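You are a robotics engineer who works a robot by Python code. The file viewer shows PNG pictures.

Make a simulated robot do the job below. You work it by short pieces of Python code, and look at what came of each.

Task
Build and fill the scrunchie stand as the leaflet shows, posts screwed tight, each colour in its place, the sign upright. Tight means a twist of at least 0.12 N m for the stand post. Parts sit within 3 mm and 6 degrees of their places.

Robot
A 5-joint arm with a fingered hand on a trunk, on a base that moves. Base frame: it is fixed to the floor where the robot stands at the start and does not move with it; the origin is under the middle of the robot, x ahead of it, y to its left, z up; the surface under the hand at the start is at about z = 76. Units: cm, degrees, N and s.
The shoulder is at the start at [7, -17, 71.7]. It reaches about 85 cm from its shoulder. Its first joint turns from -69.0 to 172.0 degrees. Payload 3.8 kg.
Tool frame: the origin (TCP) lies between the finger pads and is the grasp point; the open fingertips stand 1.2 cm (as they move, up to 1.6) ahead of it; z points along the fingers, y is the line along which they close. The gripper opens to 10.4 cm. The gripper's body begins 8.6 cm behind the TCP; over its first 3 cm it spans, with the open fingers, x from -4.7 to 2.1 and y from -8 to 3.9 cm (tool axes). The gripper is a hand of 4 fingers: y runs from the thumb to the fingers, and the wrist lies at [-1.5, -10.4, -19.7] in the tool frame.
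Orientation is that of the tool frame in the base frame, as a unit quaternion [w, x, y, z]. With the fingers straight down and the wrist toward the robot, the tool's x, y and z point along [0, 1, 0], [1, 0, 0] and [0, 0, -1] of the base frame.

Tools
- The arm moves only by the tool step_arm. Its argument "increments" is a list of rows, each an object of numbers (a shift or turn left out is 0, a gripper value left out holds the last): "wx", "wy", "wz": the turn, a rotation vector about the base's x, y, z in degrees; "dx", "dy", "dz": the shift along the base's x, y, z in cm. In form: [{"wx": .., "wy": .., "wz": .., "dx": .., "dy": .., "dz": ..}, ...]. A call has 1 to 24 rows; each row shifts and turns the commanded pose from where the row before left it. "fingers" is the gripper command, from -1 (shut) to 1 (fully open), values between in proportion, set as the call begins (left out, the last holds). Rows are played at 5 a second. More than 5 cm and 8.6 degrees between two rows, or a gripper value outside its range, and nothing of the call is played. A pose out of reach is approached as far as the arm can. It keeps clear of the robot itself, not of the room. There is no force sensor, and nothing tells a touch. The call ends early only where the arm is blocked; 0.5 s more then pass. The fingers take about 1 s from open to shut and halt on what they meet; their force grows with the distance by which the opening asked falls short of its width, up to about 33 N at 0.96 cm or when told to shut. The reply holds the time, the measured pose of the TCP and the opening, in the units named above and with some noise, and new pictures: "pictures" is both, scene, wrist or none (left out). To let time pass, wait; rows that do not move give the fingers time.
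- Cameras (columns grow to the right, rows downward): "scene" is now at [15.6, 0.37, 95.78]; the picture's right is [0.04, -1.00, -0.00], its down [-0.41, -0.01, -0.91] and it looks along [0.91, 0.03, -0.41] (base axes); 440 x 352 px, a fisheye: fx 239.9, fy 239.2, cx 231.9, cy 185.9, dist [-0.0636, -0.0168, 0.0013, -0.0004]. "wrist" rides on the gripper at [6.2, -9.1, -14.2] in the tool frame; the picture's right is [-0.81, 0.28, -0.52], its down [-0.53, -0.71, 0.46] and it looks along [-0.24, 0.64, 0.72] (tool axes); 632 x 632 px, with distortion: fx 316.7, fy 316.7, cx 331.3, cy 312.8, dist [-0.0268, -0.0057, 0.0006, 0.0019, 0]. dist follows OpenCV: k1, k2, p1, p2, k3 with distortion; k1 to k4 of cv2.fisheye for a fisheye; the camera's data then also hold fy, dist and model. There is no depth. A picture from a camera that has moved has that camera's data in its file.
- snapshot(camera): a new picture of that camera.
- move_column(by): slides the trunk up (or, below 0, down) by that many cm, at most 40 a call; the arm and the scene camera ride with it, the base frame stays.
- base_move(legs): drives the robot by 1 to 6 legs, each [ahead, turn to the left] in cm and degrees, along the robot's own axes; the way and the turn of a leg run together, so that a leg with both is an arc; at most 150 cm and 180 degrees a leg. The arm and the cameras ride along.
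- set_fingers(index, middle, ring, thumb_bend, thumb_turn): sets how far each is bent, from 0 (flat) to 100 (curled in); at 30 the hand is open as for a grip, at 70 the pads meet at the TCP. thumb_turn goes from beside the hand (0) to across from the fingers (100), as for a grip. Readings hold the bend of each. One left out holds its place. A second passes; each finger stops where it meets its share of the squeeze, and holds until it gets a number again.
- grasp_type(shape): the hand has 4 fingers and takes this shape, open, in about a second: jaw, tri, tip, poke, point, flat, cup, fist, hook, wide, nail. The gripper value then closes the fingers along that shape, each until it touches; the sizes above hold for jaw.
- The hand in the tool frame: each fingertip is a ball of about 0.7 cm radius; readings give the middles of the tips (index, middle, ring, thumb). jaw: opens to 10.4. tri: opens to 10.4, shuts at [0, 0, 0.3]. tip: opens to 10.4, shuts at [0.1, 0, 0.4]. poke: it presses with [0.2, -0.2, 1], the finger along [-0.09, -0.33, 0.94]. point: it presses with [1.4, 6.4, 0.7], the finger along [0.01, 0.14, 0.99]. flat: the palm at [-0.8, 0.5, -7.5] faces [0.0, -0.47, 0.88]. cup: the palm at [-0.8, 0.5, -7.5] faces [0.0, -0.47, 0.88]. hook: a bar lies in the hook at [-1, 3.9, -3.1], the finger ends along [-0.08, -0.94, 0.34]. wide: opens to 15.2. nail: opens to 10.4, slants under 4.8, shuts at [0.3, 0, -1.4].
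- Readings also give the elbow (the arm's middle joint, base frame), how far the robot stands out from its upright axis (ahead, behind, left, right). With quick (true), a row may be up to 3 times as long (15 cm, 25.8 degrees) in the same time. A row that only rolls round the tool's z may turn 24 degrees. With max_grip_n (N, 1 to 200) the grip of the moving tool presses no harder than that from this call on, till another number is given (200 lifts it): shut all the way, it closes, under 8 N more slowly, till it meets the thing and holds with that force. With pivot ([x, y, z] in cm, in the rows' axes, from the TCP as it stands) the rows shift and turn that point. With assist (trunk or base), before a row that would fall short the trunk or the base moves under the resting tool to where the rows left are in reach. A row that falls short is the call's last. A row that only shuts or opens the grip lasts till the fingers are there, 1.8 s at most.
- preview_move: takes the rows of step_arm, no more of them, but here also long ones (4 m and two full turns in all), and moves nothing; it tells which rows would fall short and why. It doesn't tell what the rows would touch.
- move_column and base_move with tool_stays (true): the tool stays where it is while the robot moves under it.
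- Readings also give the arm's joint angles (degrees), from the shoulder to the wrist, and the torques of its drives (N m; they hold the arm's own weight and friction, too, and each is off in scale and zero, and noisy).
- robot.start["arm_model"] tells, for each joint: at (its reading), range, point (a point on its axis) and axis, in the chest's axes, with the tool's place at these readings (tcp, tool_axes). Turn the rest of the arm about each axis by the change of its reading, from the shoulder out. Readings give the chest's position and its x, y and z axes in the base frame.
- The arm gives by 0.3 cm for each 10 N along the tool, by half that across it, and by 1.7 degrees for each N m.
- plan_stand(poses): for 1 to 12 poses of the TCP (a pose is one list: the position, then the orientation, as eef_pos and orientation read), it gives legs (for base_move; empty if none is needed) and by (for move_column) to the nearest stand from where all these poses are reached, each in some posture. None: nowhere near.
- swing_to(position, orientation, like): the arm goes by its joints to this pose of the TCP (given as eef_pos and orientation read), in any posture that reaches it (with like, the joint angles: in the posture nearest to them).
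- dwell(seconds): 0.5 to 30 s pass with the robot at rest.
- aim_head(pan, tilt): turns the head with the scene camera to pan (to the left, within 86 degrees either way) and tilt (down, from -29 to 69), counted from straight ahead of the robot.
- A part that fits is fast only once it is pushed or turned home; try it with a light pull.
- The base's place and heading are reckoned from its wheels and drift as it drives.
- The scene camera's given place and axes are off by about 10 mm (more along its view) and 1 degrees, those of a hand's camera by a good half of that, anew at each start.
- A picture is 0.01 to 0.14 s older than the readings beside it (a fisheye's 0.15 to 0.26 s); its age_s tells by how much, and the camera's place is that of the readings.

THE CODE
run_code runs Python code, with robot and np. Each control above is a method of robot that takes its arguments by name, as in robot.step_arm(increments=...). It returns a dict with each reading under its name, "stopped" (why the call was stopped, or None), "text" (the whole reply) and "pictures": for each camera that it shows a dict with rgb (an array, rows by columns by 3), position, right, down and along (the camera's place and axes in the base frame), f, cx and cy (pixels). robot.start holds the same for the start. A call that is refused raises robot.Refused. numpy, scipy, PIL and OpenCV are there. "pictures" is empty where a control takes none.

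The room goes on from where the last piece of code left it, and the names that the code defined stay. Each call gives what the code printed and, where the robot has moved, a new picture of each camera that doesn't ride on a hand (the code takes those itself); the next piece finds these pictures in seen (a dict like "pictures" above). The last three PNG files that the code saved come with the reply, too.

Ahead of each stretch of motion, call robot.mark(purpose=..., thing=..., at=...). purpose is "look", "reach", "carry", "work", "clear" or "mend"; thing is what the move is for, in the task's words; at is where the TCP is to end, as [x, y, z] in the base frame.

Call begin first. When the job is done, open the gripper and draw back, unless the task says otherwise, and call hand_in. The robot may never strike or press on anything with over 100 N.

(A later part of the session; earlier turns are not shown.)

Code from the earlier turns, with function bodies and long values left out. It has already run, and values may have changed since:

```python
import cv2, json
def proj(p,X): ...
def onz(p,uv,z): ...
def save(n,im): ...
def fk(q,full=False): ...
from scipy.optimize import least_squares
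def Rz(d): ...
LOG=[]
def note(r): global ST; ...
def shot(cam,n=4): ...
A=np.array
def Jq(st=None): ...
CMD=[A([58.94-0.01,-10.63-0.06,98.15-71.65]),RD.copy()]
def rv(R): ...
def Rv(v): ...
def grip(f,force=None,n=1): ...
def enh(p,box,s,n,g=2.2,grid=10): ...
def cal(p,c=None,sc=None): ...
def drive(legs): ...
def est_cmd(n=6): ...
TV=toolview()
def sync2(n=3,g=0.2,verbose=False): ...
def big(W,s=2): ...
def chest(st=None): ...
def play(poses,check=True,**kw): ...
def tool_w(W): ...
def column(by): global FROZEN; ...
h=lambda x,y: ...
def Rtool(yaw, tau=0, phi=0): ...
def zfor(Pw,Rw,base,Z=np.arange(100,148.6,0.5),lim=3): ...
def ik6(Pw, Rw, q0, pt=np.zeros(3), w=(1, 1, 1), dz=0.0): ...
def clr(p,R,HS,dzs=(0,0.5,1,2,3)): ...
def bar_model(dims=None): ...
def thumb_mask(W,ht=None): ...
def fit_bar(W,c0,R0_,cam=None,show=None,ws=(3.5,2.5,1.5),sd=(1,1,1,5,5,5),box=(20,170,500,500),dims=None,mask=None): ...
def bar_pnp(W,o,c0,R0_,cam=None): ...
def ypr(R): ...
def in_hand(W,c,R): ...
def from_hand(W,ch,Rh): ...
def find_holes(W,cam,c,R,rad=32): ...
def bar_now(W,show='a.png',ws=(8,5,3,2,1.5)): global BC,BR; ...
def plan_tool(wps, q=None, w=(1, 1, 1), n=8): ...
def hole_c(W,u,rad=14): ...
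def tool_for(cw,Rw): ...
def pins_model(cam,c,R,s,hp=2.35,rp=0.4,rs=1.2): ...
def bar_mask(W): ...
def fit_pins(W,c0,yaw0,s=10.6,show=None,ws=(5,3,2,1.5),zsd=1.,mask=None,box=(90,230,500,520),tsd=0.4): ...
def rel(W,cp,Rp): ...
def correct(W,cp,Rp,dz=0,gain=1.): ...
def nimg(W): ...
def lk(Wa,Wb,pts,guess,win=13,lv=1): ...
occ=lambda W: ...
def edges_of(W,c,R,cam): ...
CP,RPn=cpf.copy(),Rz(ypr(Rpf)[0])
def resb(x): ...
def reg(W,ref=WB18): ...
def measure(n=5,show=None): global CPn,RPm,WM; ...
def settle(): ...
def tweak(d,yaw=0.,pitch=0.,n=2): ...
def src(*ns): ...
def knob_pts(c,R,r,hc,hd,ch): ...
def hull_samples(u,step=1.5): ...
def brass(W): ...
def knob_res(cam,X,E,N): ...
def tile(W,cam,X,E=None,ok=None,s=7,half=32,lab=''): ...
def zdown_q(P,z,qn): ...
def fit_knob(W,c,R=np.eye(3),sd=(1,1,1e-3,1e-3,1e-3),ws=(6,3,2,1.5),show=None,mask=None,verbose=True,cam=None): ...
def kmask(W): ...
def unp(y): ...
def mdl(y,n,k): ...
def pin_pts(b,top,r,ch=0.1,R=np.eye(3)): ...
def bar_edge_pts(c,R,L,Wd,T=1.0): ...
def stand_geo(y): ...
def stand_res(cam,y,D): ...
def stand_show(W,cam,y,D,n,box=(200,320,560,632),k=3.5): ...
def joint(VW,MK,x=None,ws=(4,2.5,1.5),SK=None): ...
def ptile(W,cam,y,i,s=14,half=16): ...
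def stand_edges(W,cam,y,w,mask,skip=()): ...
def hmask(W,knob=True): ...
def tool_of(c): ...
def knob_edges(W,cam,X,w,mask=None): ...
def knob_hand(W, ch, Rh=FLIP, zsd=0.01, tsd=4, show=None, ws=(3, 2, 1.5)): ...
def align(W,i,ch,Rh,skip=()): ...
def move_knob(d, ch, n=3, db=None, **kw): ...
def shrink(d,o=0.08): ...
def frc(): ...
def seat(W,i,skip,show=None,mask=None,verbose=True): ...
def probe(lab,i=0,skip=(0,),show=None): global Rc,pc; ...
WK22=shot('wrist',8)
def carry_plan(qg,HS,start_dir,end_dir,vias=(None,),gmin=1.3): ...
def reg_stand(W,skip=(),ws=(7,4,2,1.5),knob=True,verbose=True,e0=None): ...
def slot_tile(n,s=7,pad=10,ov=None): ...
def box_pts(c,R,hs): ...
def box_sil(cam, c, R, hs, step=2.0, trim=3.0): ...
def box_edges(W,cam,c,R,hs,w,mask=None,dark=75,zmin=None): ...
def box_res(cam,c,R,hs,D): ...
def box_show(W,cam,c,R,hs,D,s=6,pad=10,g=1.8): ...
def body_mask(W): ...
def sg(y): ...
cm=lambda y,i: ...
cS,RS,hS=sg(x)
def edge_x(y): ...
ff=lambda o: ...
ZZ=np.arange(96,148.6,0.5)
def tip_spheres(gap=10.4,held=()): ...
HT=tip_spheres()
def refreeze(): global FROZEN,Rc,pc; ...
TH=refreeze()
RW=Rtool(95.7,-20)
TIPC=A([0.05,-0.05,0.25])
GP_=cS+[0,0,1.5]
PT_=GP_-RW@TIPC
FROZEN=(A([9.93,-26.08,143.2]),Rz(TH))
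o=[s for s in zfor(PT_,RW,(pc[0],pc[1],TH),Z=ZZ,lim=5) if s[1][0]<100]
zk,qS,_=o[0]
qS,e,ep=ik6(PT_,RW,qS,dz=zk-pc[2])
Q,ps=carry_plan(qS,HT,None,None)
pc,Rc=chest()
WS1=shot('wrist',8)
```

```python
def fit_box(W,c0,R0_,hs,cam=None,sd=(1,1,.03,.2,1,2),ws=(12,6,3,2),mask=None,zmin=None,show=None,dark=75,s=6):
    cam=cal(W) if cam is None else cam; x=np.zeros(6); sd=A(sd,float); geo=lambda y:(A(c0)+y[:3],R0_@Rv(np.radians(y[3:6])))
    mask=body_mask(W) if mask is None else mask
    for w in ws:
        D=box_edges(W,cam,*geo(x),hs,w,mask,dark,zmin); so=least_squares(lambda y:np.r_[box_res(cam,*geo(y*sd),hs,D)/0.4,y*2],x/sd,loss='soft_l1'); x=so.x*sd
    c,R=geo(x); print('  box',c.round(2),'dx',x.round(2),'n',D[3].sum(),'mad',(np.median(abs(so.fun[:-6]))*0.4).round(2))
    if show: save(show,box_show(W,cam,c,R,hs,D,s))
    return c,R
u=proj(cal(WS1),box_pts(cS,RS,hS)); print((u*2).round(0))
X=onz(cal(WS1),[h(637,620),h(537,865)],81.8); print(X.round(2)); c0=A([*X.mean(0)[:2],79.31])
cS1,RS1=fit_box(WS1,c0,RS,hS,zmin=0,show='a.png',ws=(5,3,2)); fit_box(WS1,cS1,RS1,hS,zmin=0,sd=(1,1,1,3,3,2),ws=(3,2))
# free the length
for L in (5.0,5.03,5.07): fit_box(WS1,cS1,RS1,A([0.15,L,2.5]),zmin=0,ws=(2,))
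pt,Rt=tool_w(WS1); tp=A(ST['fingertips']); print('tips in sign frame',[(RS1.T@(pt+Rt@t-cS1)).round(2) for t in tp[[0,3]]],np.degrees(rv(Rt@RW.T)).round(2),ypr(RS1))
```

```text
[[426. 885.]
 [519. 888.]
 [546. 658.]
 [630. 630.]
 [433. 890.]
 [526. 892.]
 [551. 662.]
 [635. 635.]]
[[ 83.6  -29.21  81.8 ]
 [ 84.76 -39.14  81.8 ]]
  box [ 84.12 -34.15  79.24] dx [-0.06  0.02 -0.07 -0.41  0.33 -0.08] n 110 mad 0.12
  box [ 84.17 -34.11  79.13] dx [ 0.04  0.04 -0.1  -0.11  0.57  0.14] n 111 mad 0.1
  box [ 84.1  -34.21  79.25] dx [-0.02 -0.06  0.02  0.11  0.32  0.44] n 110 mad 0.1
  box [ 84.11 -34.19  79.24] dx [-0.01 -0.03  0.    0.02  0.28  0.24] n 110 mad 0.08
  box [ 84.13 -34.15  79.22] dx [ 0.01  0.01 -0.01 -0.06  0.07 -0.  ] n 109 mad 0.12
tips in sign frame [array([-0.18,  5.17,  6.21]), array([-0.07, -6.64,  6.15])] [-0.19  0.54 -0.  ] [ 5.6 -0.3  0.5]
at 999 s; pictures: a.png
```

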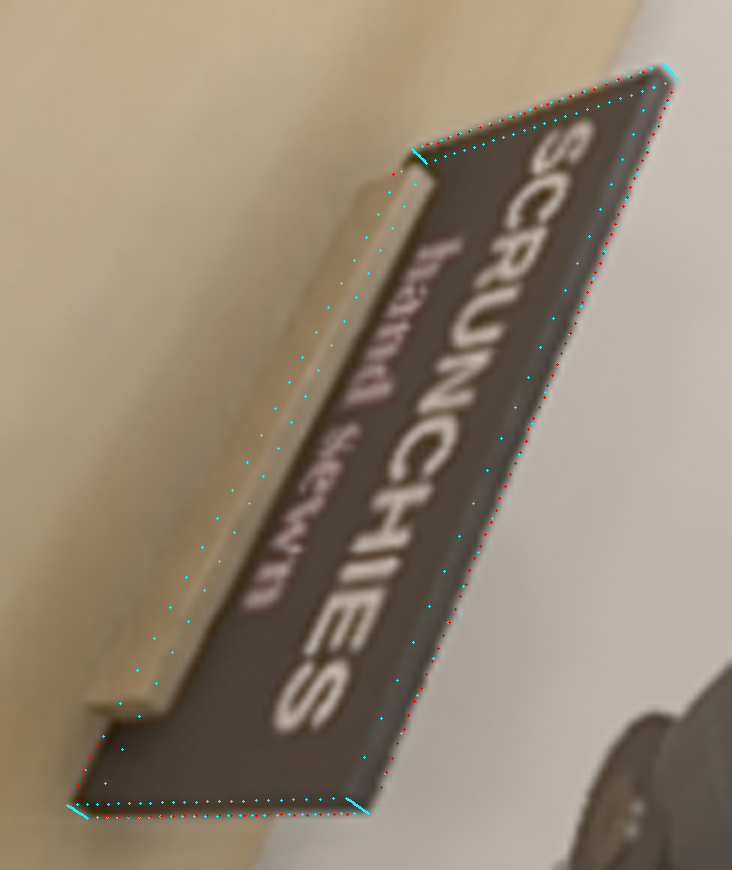

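```python
hS=A([0.15,5.015,2.5])
def ik_zfree(Pw,Rw,q0,wz=0.05,w=(1,1,1)):
    pc,Rc=chest()
    def res(q):
        p,R=fk(q); e=pc+Rc@p-Pw; return np.r_[e[:2]*100,e[2]*wz,np.degrees(rv(Rc@R@Rw.T))*w]
    so=least_squares(res,A(q0,float),x_scale=10.); p,R=fk(so.x); return so.x,(pc+Rc@p-Pw)[2],np.degrees(rv(Rc@R@Rw.T))
def move_free(d,dr=(0,0,0),n=3,wz=0.05,w=(1,1,1),dry=False,**kw):
    pc,Rc=chest(); p0=pc+Rc@CMD[0]; R0_=Rc@CMD[1]; q=ik_zfree(p0,R0_,Jq(),wz=3)[0]; poses=[tuple(CMD)]
    for f in np.linspace(0,1,n+1)[1:]:
        g=f*f*(3-2*f) if n>2 else f; q,ez,er=ik_zfree(p0+A(d,float)*g,Rv(np.radians(dr)*g)@R0_,q,wz,w); poses.append(fk(q))
    print('  q',q.round(1),'z off',ez.round(2),'rot off',er.round(2))
    if not dry: play(poses,**kw)
    return ez
def tipview(W,n):
    im=big(W,2); tp=A(W['st']['fingertips']); a=np.linspace(0,6.28,30)
    for t in tp[[0,3]]:
        v=t-TV['position']; e1=np.cross(v,[1,0,0.]); e1/=np.linalg.norm(e1); e2=np.cross(v,e1); e2/=np.linalg.norm(e2)
        for u in proj(TV,t+0.7*(np.cos(a)[:,None]*e1+np.sin(a)[:,None]*e2)): cv2.circle(im,(int(u[0]*2+1),int(u[1]*2+1)),1,(0,255,255),-1)
    save(n,cv2.resize(im[520:1010,420:820],None,fx=2.5,fy=2.5,interpolation=cv2.INTER_CUBIC))
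tipview(WS1,'b.png')
ez=move_free(RS1@A([0.05,0.70,0])+[0,0,0],n=3); settle()
WS2=shot('wrist',8); cS1,RS1=fit_box(WS2,cS1,RS,hS,zmin=0,ws=(5,3,2))
pt,Rt=tool_w(WS2); tp=A(ST['fingertips']); print('tips in sign frame',[(RS1.T@(pt+Rt@t-cS1)).round(2) for t in tp[[0,3]]],np.degrees(rv(Rt@RW.T)).round(2),ypr(RS1),tp[[0,3]])
```

```text
q [-48.2  69.4  33.1  55.5  39.6] z off -0.26 rot off [0. 0. 0.]
  box [ 84.07 -34.22  79.24] dx [-0.05 -0.06  0.01  0.01  0.48  0.41] n 112 mad 0.11
tips in sign frame [array([-0.07,  5.95,  5.94]), array([-0.06, -5.87,  5.95])] [-0.17  0.63 -0.02] [6.1 0.2 0.6] [[ 0.05  5.86  0.18]
 [-0.03 -5.95  0.25]]
at 1000 s; pictures: scene, b.png
```

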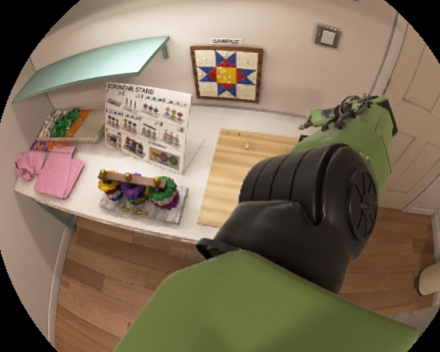

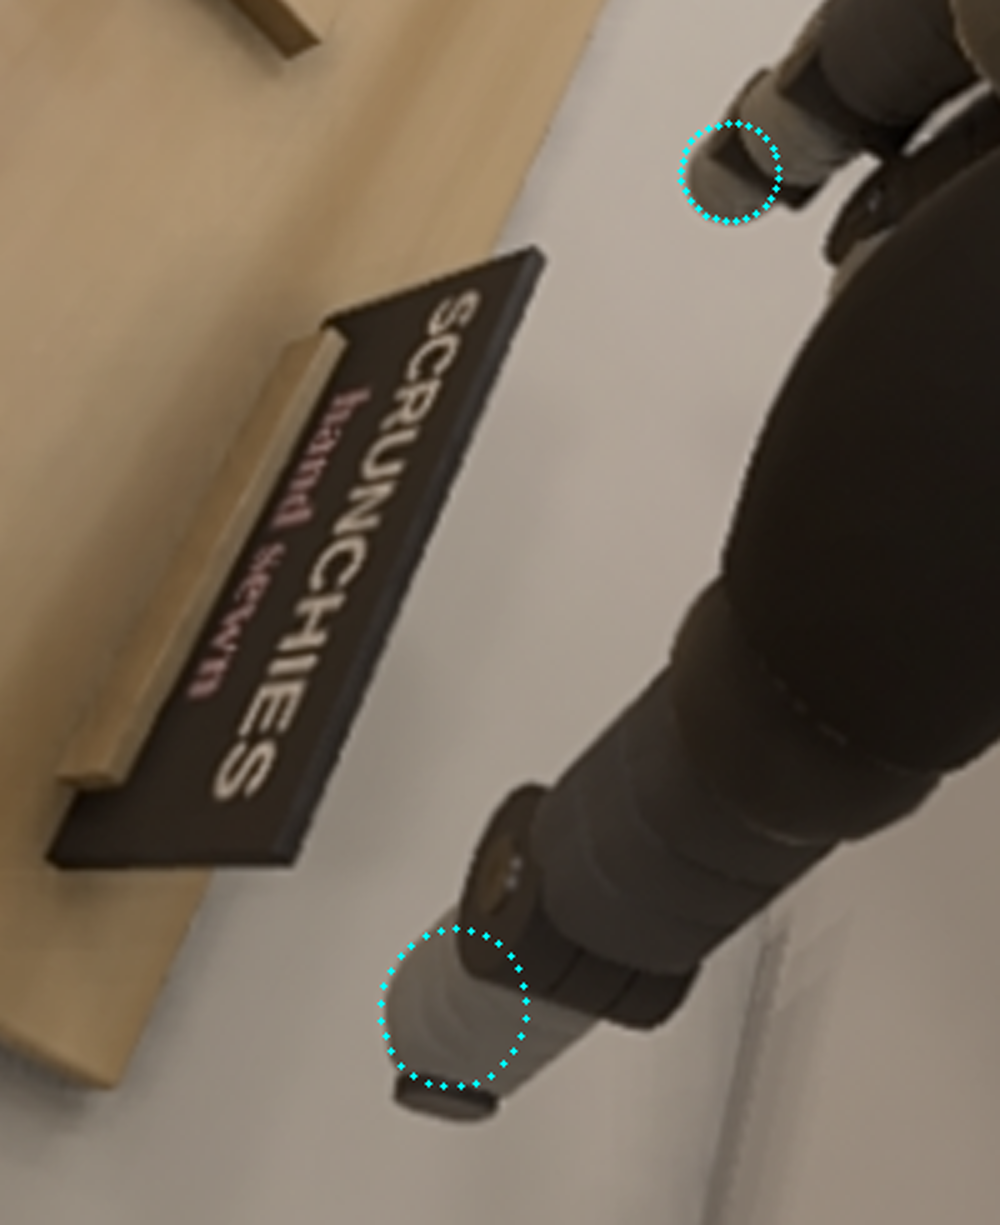

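```python
column(-4.35); pc,Rc=chest(); print(ST['eef_pos'],frc(),ST['fingertips'])
WS3=shot('wrist',8); tipview(WS3,'b.png'); c3_,R3_=fit_box(WS3,cS1,RS1,hS,zmin=0,ws=(5,3,2),show='a.png')
pt,Rt=tool_w(WS3); tp=A(ST['fingertips']); print('tips in sign frame',[(R3_.T@(pt+Rt@t-c3_)).round(2) for t in tp[[0,3]]])
```

```text
[84.05, -34.16, 81.0] [ 0.1 -0.5 -0.9] [[0.05, 5.86, 0.18], [-0.85, -0.48, -4.67], [-2.5, -0.65, -5.61], [0.0, -5.98, 0.18]]
  box [ 84.33 -34.09  79.25] dx [0.26 0.13 0.   0.01 3.73 0.28] n 42 mad 0.16
tips in sign frame [array([-0.35,  5.88,  1.6 ]), array([-0.45, -5.96,  1.67])]
at 1002 s; pictures: scene, b.png, a.png
```

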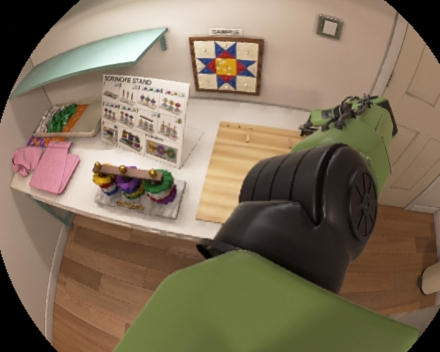

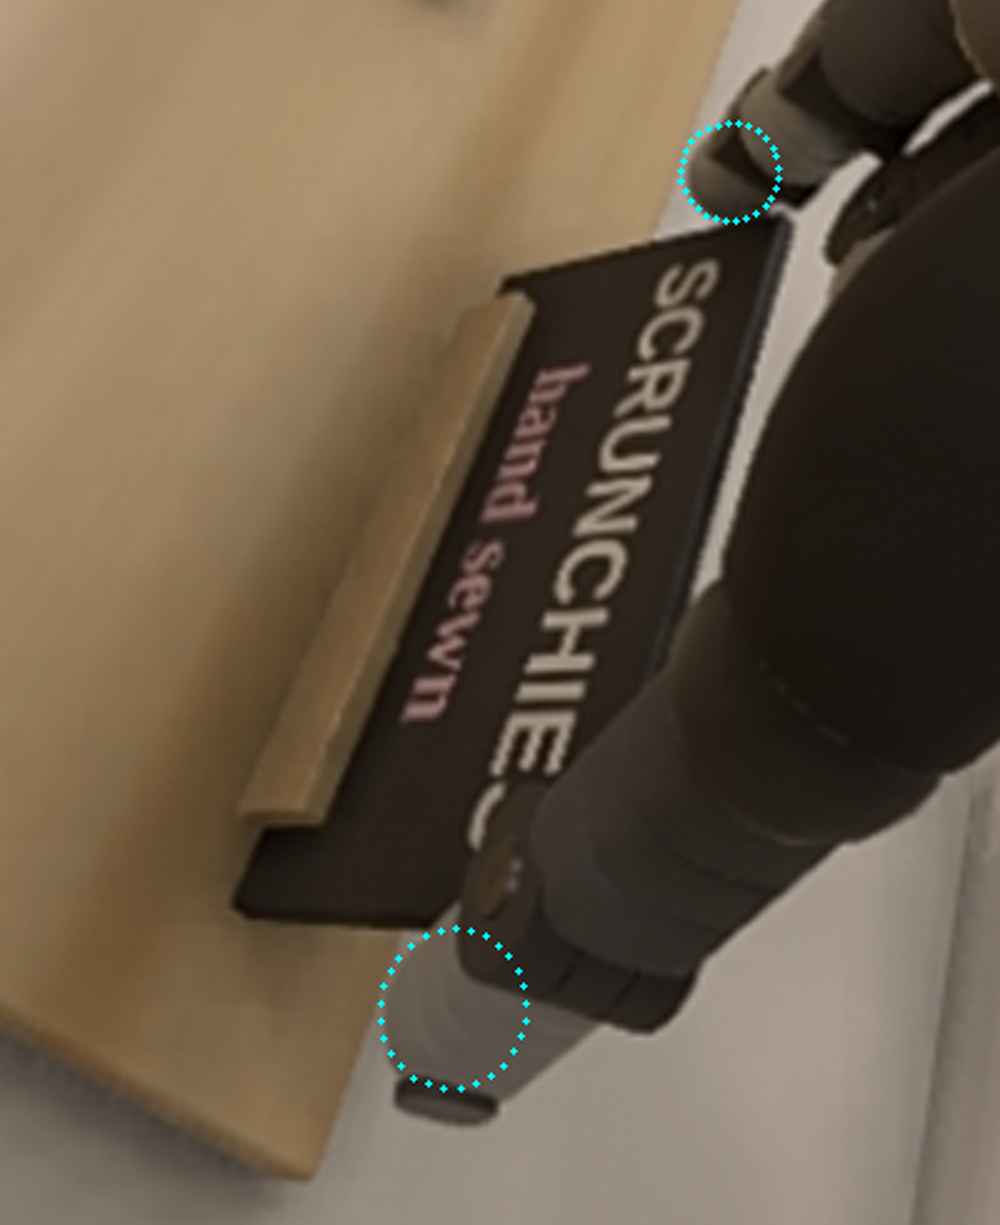

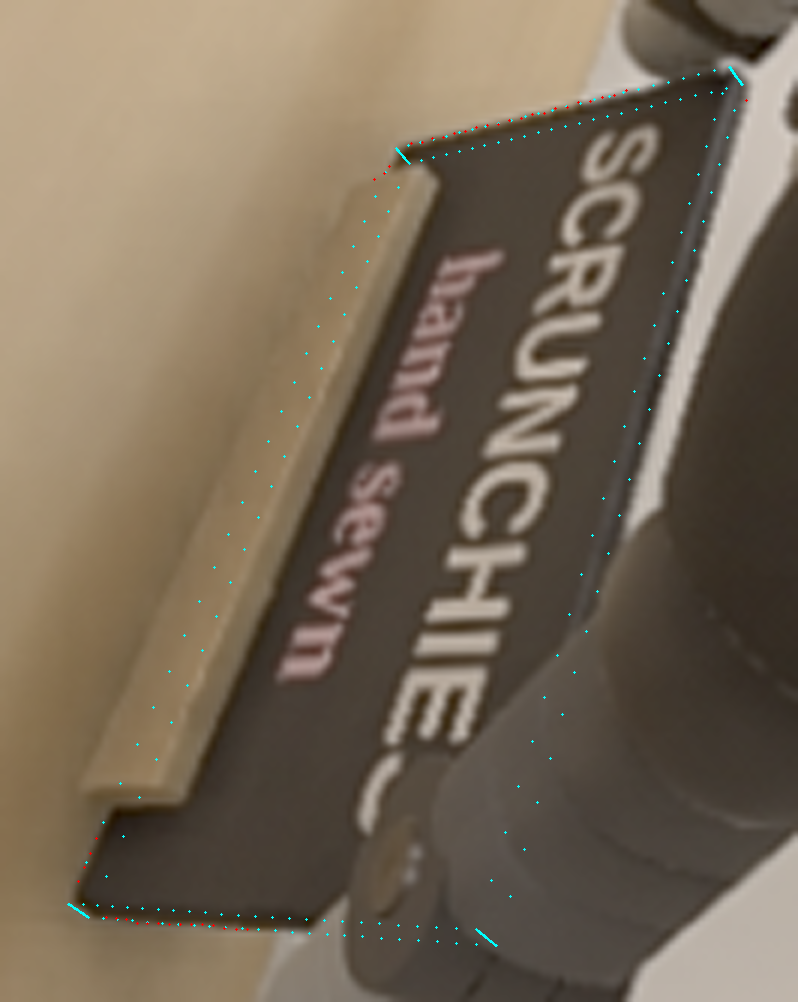

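```python
def smask(W):
    m=np.zeros((632,632),np.uint8); P=A([[690,150],[690,225],[790,200],[822,205],[815,290],[760,400],[725,500],[712,570],[690,600],[655,670],[540,770],[480,800],[450,890],[420,915],[375,980],[375,1100],[500,1200],[1000,1200],[1000,0],[740,0]])/5+[210,260]
    cv2.fillPoly(m,[P.round().astype(np.int32)],1); m[:,410:]=1; return m
c3_,R3_=fit_box(WS3,c3_,R3_,hS,zmin=0,ws=(4,3,2),show='a.png',mask=smask(WS3),sd=(1,1,.05,1,5,3)); print(ypr(R3_))
print('tips in sign frame',[(R3_.T@(pt+Rt@t-c3_)).round(2) for t in tp[[0,3]]]); print(box_pts(c3_,R3_,hS).round(2)); print(box_pts(cS1,RS1,hS).round(2))
save('b.png',box_show(WS3,cal(WS3),cS1,RS1,hS,None,6))
```

```text
box [ 84.3  -34.12  79.37] dx [-0.03 -0.04  0.13  0.09  0.67 -0.28] n 96 mad 0.13
[6.1 0.3 5. ]
tips in sign frame [array([-0.35,  5.92,  1.47]), array([-0.39, -5.92,  1.55])]
[[ 84.47 -39.14  76.87]
 [ 84.9  -39.11  81.85]
 [ 83.4  -29.16  76.92]
 [ 83.84 -29.14  81.9 ]
 [ 84.77 -39.11  76.85]
 [ 85.2  -39.08  81.83]
 [ 83.7  -29.13  76.89]
 [ 84.13 -29.11  81.87]]
[[ 84.43 -39.22  76.73]
 [ 84.48 -39.22  81.73]
 [ 83.36 -29.24  76.76]
 [ 83.41 -29.25  81.76]
 [ 84.73 -39.18  76.73]
 [ 84.78 -39.19  81.73]
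 [ 83.66 -29.21  76.76]
 [ 83.71 -29.22  81.76]]
at 1002 s; pictures: a.png, b.png
```

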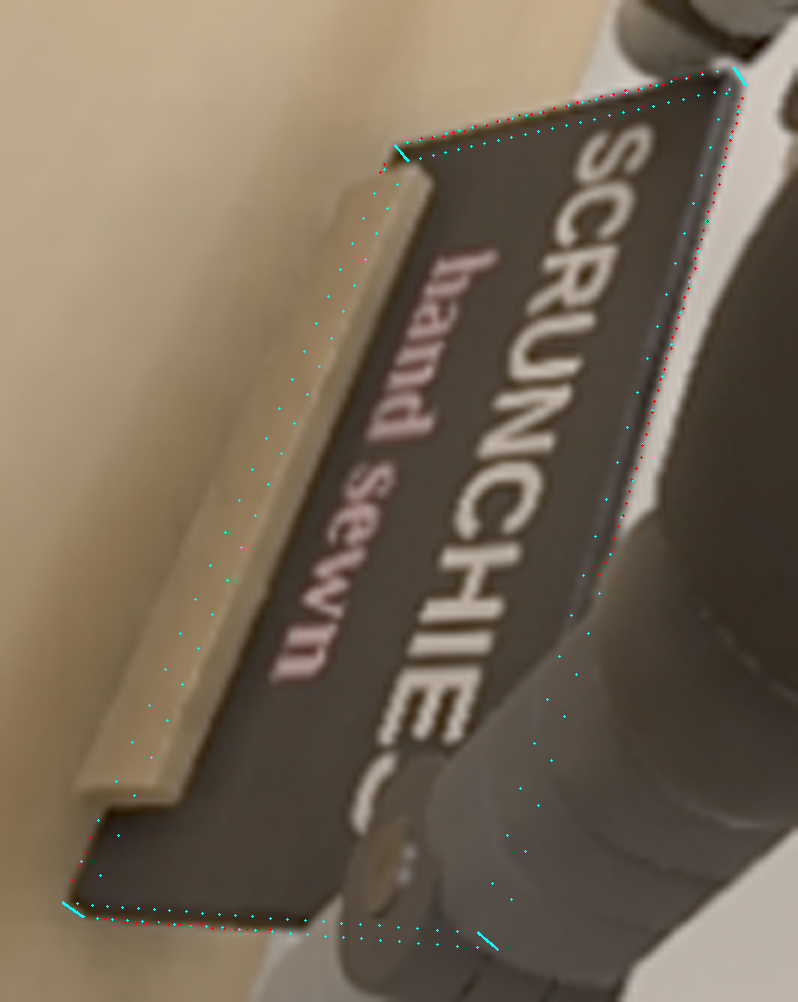

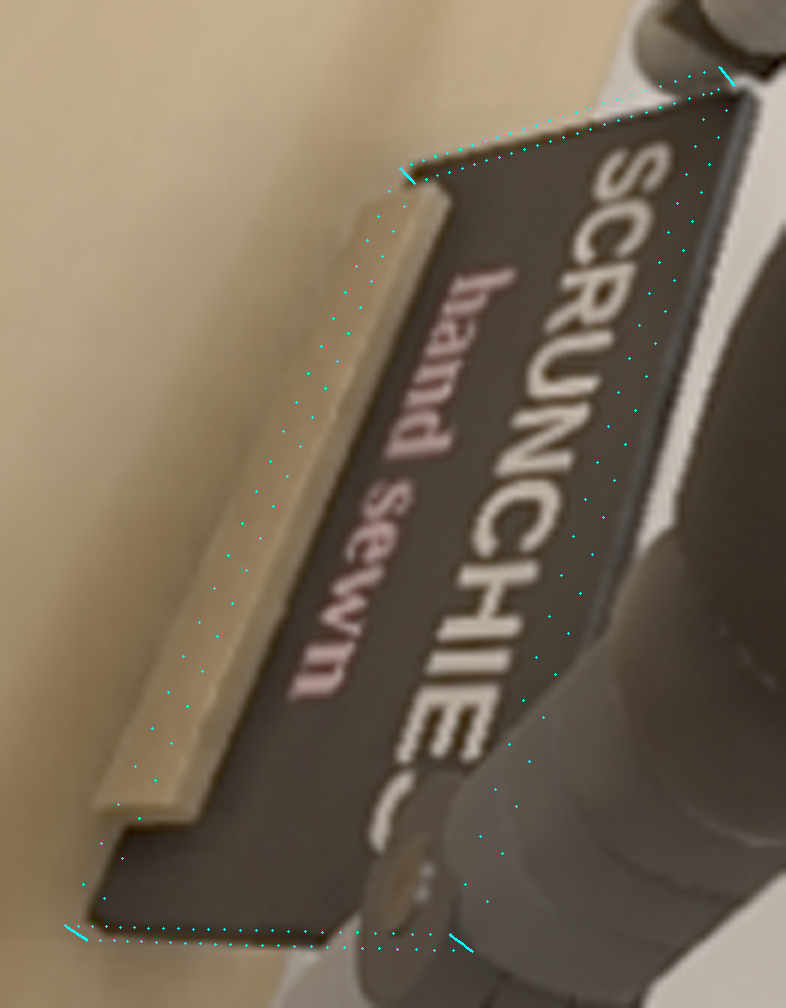

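```python
ez=move_free(RPn@A([0.28,-0.03,0]),n=2,dry=True)
ez=move_free(RPn@A([0.28,-0.03,0]),n=2); settle(); print(ST['eef_pos'],frc())
WS4=shot('wrist',8); c4_,R4_=fit_box(WS4,c3_,R3_,hS,zmin=0,ws=(5,3,2),show='a.png',mask=smask(WS4),sd=(1,1,.05,1,5,3)); print(ypr(R4_))
pt,Rt=tool_w(WS4); tp=A(ST['fingertips']); print('tips in sign frame',[(R4_.T@(pt+Rt@t-c4_)).round(2) for t in tp[[0,3]]])
```

```text
q [-48.2  69.8  32.5  56.1  40. ] z off 0.43 rot off [-0. -0. -0.]
  q [-48.2  69.8  32.5  56.1  40. ] z off 0.43 rot off [-0. -0. -0.]
[84.39, -34.29, 81.44] [-1.   0.3 -0.2]
  box [ 84.33 -34.26  79.37] dx [ 0.03 -0.14  0.   -0.47  0.16 -0.33] n 103 mad 0.13
[ 5.8 -0.2  5.2]
tips in sign frame [array([-0.14,  5.89,  1.86]), array([-0.15, -5.95,  1.86])]
at 1003 s; pictures: scene, a.png
```

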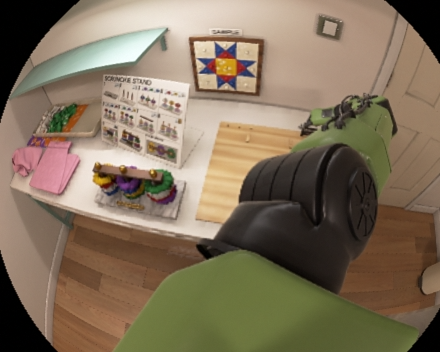

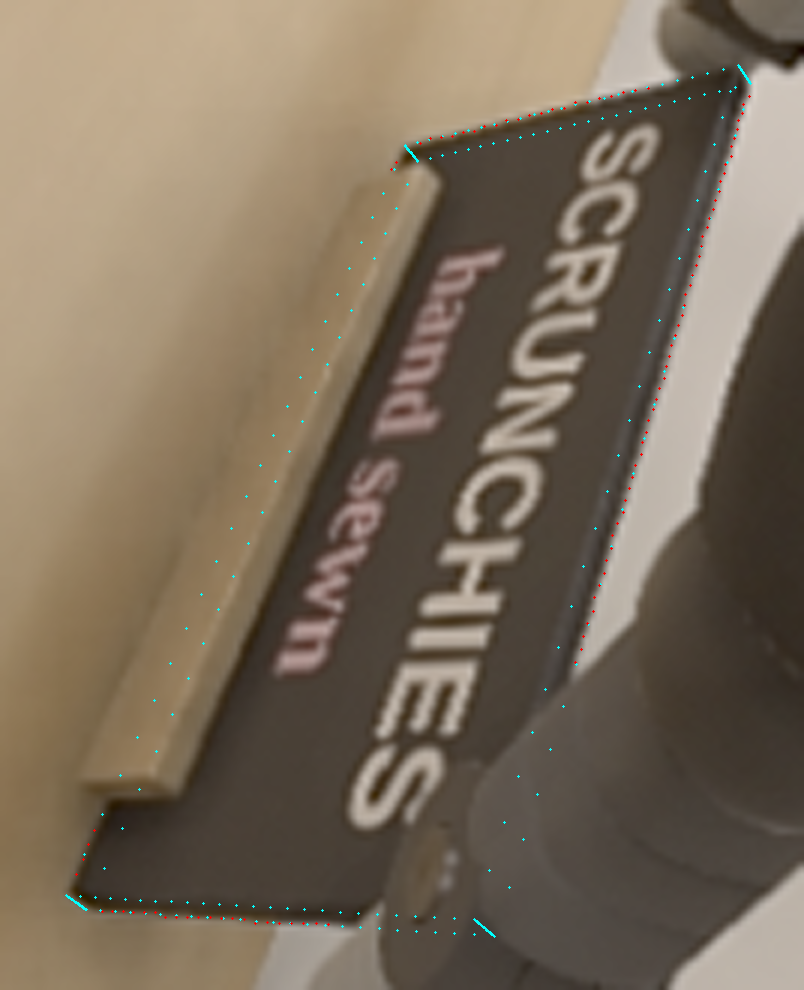

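```python
grip(0.82,12); print(ST['finger_gap'],ST['fingertips'],ST['eef_pos'],frc())
WS5=shot('wrist',8); tipview(WS5,'b.png'); c5_,R5_=fit_box(WS5,c4_,R4_,hS,zmin=0,ws=(5,3,2),show='a.png',mask=cv2.dilate(smask(WS5),np.ones((5,5),np.uint8)),sd=(1,1,.05,1,5,3)); print(ypr(R5_))
pt,Rt=tool_w(WS5); tp=A(ST['fingertips']); print('tips in sign frame',[(R5_.T@(pt+Rt@t-c5_)).round(2) for t in tp[[0,3]]])
```

```text
9.57 [[0.14, 4.3, 0.62], [-0.84, -0.35, -5.22], [-2.52, -0.72, -6.02], [0.15, -4.13, 0.54]] [84.28, -34.2, 81.39] [-2.8 -1.5  1.2]
  box [ 84.45 -34.42  79.36] dx [  0.12  -0.16  -0.01  -3.74 -10.15   0.22] n 50 mad 0.57
[ 6. -4. -5.]
tips in sign frame [array([0.02, 4.42, 1.88]), array([-0.1 , -3.99,  1.38])]
at 1004 s; pictures: scene, b.png, a.png
```

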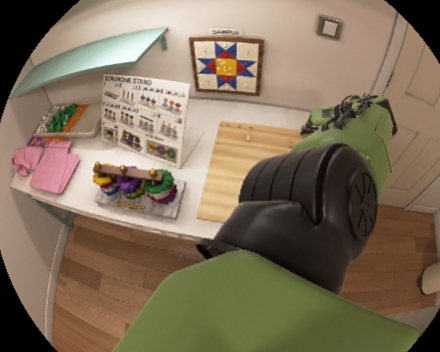

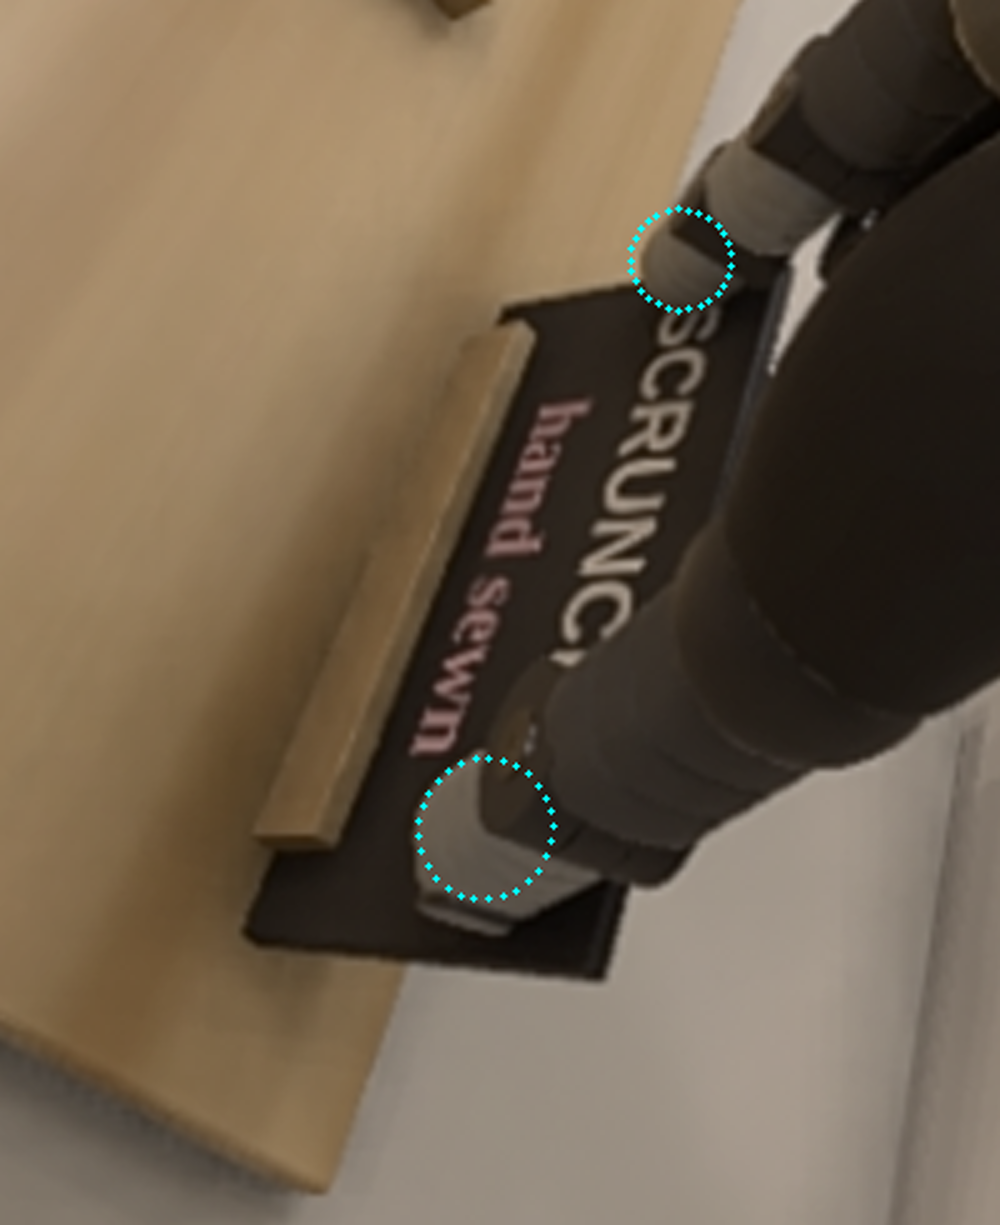

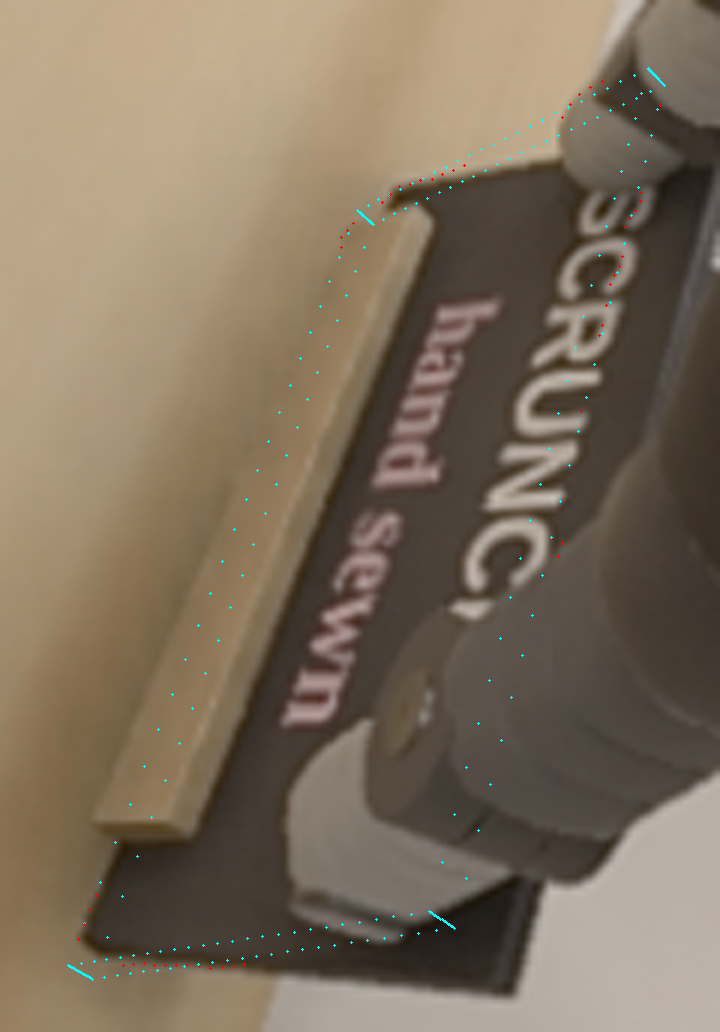

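```python
print({k:ST[k] for k in('bend','finger_gap','fingertips','joint torques','stopped')}); print(ST['text'][:600])
cam=cal(WS5); g=lambda x,y:(x/5+210-0.4,y/5+260-0.4)
P3=A([[-1,-1,-1],[1,-1,1],[-1,1,-1],[1,-1,-1],[-1,-1,1]])*hS; U=A([g(240,930),g(606,981),g(497,315),g(252,942),g(590,968)])
so=least_squares(lambda y:np.r_[(proj(cam,c4_+y[:3]+P3@(R4_@Rv(np.radians(y[3:]))).T)-U).ravel(),y[:3]/0.5,y[3:]/10],np.zeros(6)); y=so.x; c5_,R5_=c4_+y[:3],R4_@Rv(np.radians(y[3:])); print(c5_.round(2),ypr(R5_),so.fun.round(1))
print(box_pts(c5_,R5_,hS).round(2)); print('tips in sign frame',[(R5_.T@(pt+Rt@t-c5_)).round(2) for t in tp[[0,3]]]); save('a.png',box_show(WS5,cam,c5_,R5_,hS,None,6))
```

```text
{'bend': [39.0, 96.0, 98.0, 34.0, 98.0], 'finger_gap': 9.57, 'fingertips': [[0.14, 4.3, 0.62], [-0.84, -0.35, -5.22], [-2.52, -0.72, -6.02], [0.15, -4.13, 0.54]], 'joint torques': [-2.62, 12.25, -1.16, -2.9, -0.06, -0.53, 0.07], 'stopped': None}
t: 1003.8
eef_pos: [84.28, -34.2, 81.39]
orientation: [0.171, -0.048, 0.984, 0.008]
finger_gap: 9.57
shape: tip
bend: [39.0, 96.0, 98.0, 34.0, 98.0]
fingertips: [[0.14, 4.3, 0.62], [-0.84, -0.35, -5.22], [-2.52, -0.72, -6.02], [0.15, -4.13, 0.54]]
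joint angles: [-48.5, 69.8, 0.0, 32.7, 0.0, 56.1, 40.3]
joint torques: [-2.62, 12.25, -1.16, -2.9, -0.06, -0.53, 0.07]
elbow: [56.57, -40.13, 116.12]
joints allow a turn about the tool's z of: [0.0, 0.0]
trunk travel left (down, up): [-71.0, 23.0]
robot x, y, heading: [9.56, -25.8, 73.3]
stands out: [27.2, 27.2, 30.9, 77.8]
chest position: [9.93, -26
[ 85.26 -34.11  79.23] [ 6.  -0.6  9.2] [-0.5  0.4 -0.2 -0.2  0.3 -0.4  0.1  0.2  0.3 -0.1  1.9  0.3 -0.3 -0.   0.4  0. ]
[[ 85.24 -39.18  76.83]
 [ 86.03 -39.05  81.77]
 [ 84.19 -29.21  76.73]
 [ 84.97 -29.08  81.67]
 [ 85.54 -39.15  76.79]
 [ 86.32 -39.02  81.72]
 [ 84.48 -29.18  76.68]
 [ 85.27 -29.05  81.62]]
tips in sign frame [array([-1.24,  4.31,  1.56]), array([-1.31, -4.12,  1.54])]
at 1004 s; pictures: a.png
```

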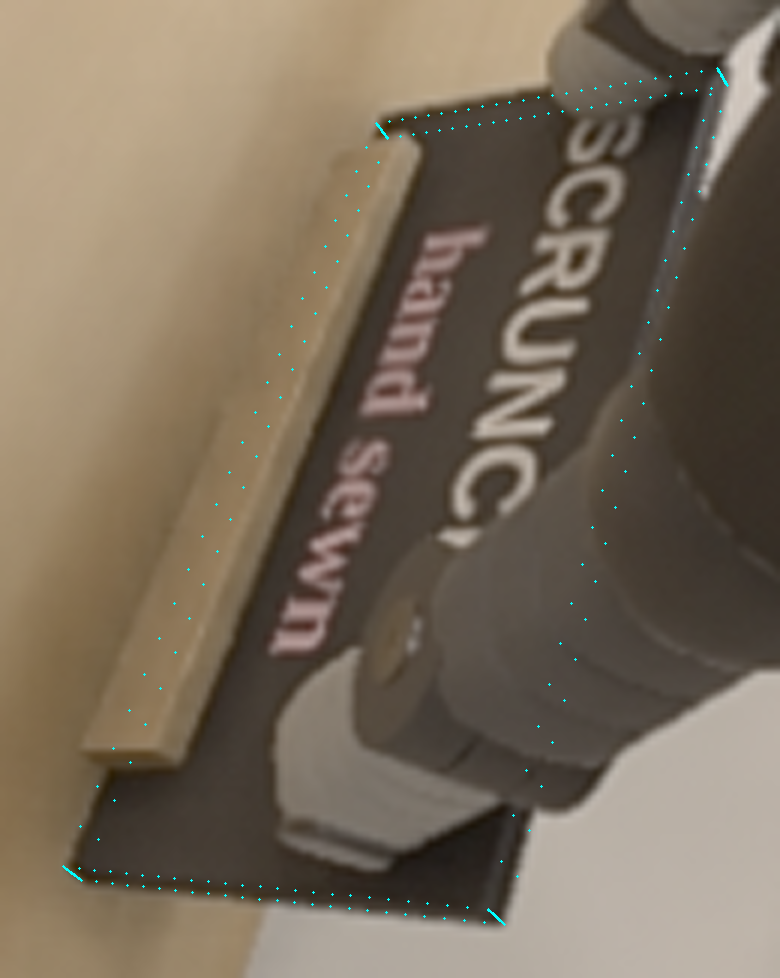

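```python
a_=big(WS4,1)[100:600,150:450]; b_=big(WS5,1)[100:600,150:450]; mix=np.dstack([cv2.cvtColor(a_,cv2.COLOR_RGB2GRAY),cv2.cvtColor(b_,cv2.COLOR_RGB2GRAY),cv2.cvtColor(b_,cv2.COLOR_RGB2GRAY)])
save('a.png',cv2.resize(mix,None,fx=2.6,fy=2.6,interpolation=cv2.INTER_CUBIC)); save('b.png',big(WS5))
for W in (WS3,WS4,WS5): print(tool_w(W)[0].round(2),np.degrees(rv(tool_w(W)[1]@RW.T)).round(2))
```

```text
[ 84.02 -34.1   81.08] [-0.12  0.27  0.01]
[ 84.31 -34.22  81.42] [-0.22  0.34 -0.12]
[ 84.19 -34.2   81.56] [-0.06  0.5   0.04]
at 1004 s; pictures: a.png, b.png
```

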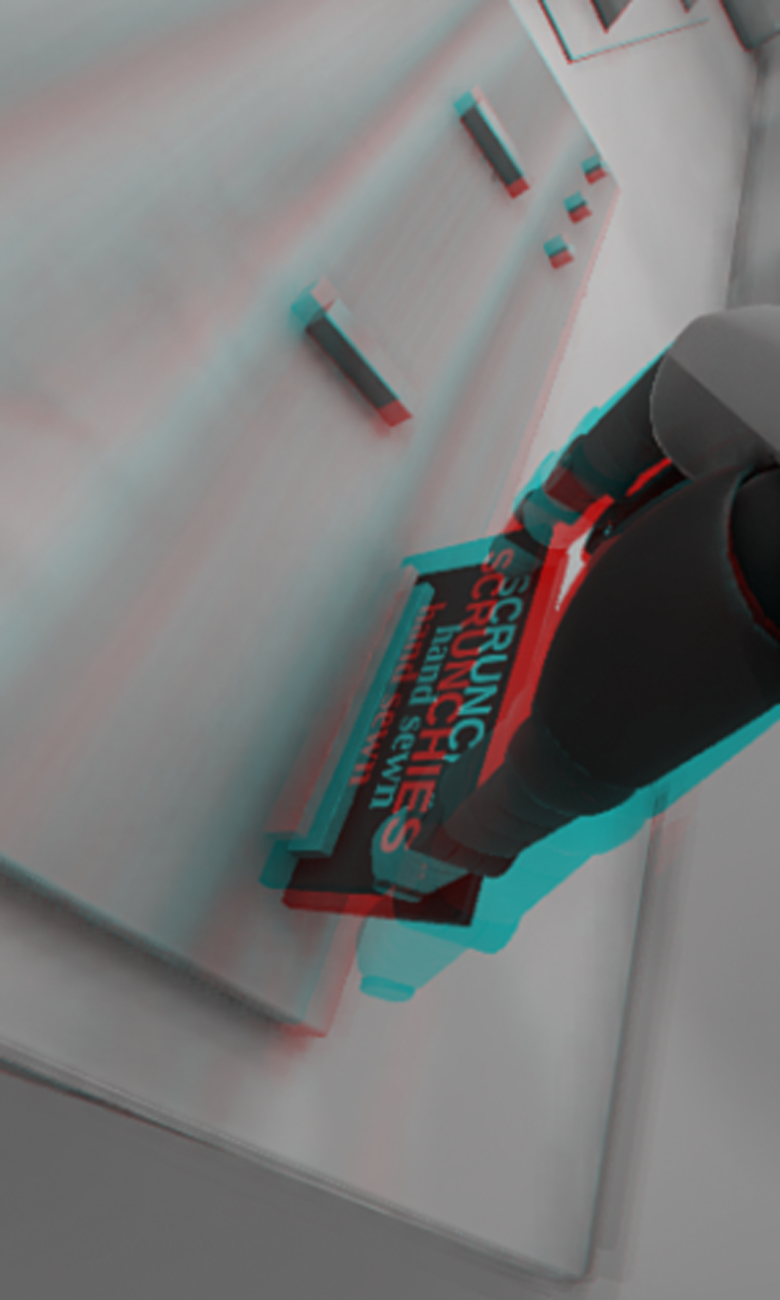

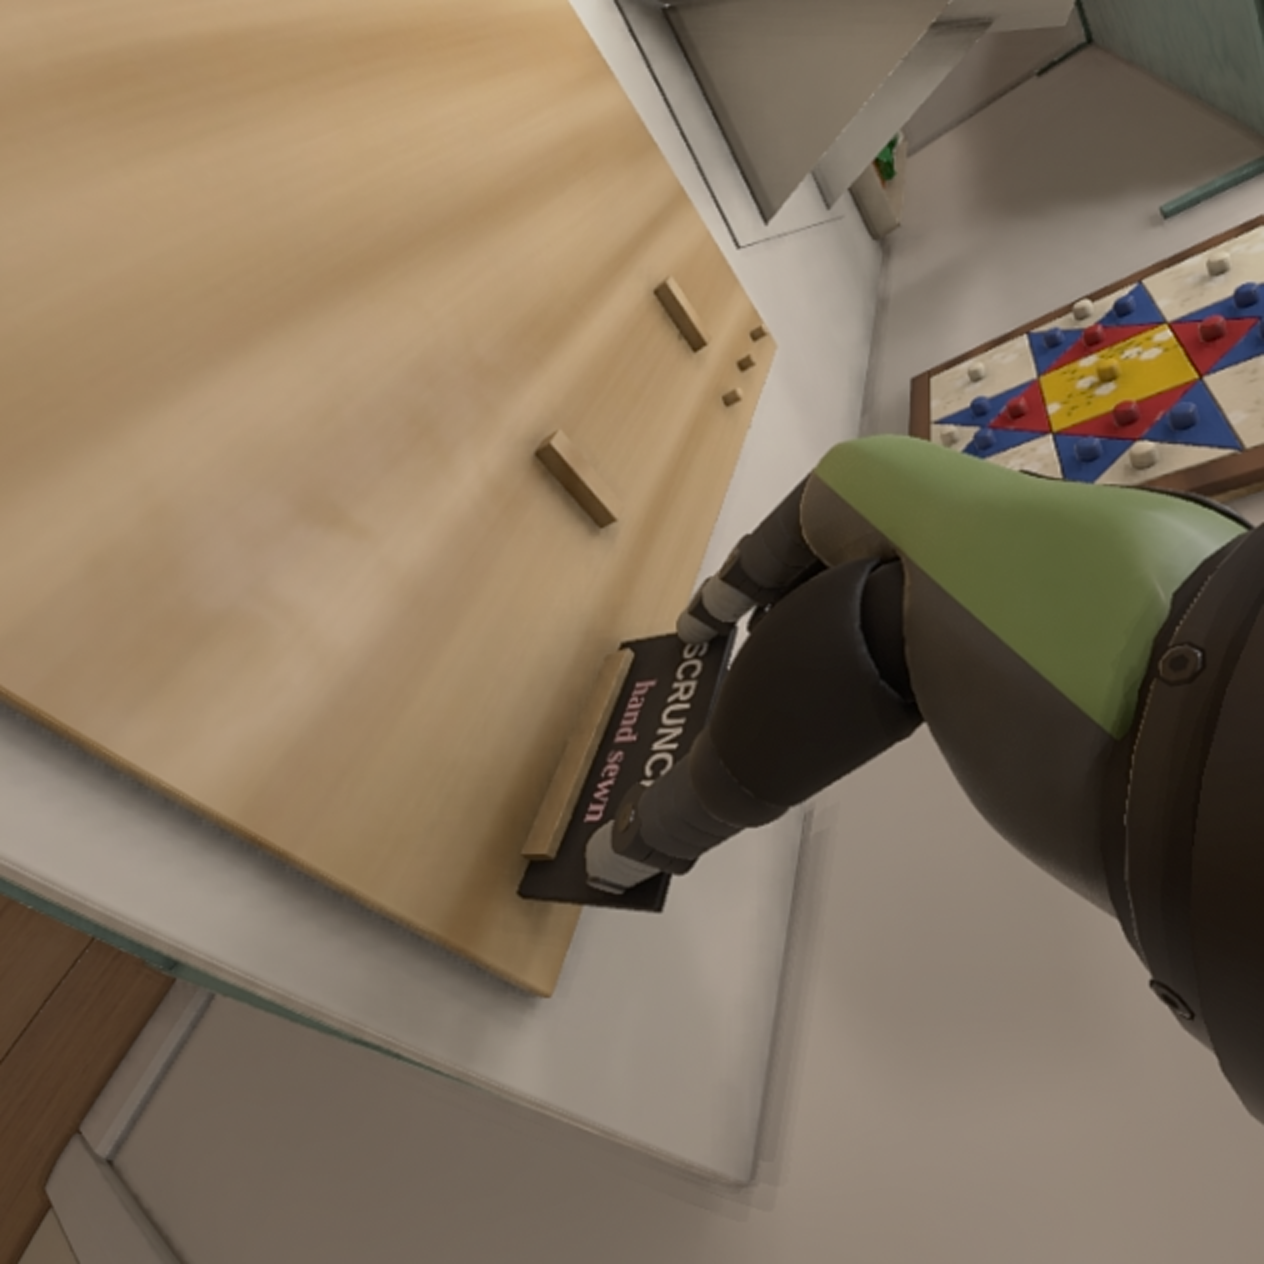

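```python
enh(WK22,(305,215,445,425),6,'a.png',g=1.8); enh(WS1,(270,215,445,500),4.5,'b.png',g=1.8); print(WK22['st']['fingertips'])
```

```text
[[0.9, 1.25, 0.47], [-0.91, 1.48, 0.4], [-2.51, -0.53, -6.4], [-0.01, -1.62, 0.33]]
at 1004 s; pictures: a.png, b.png
```

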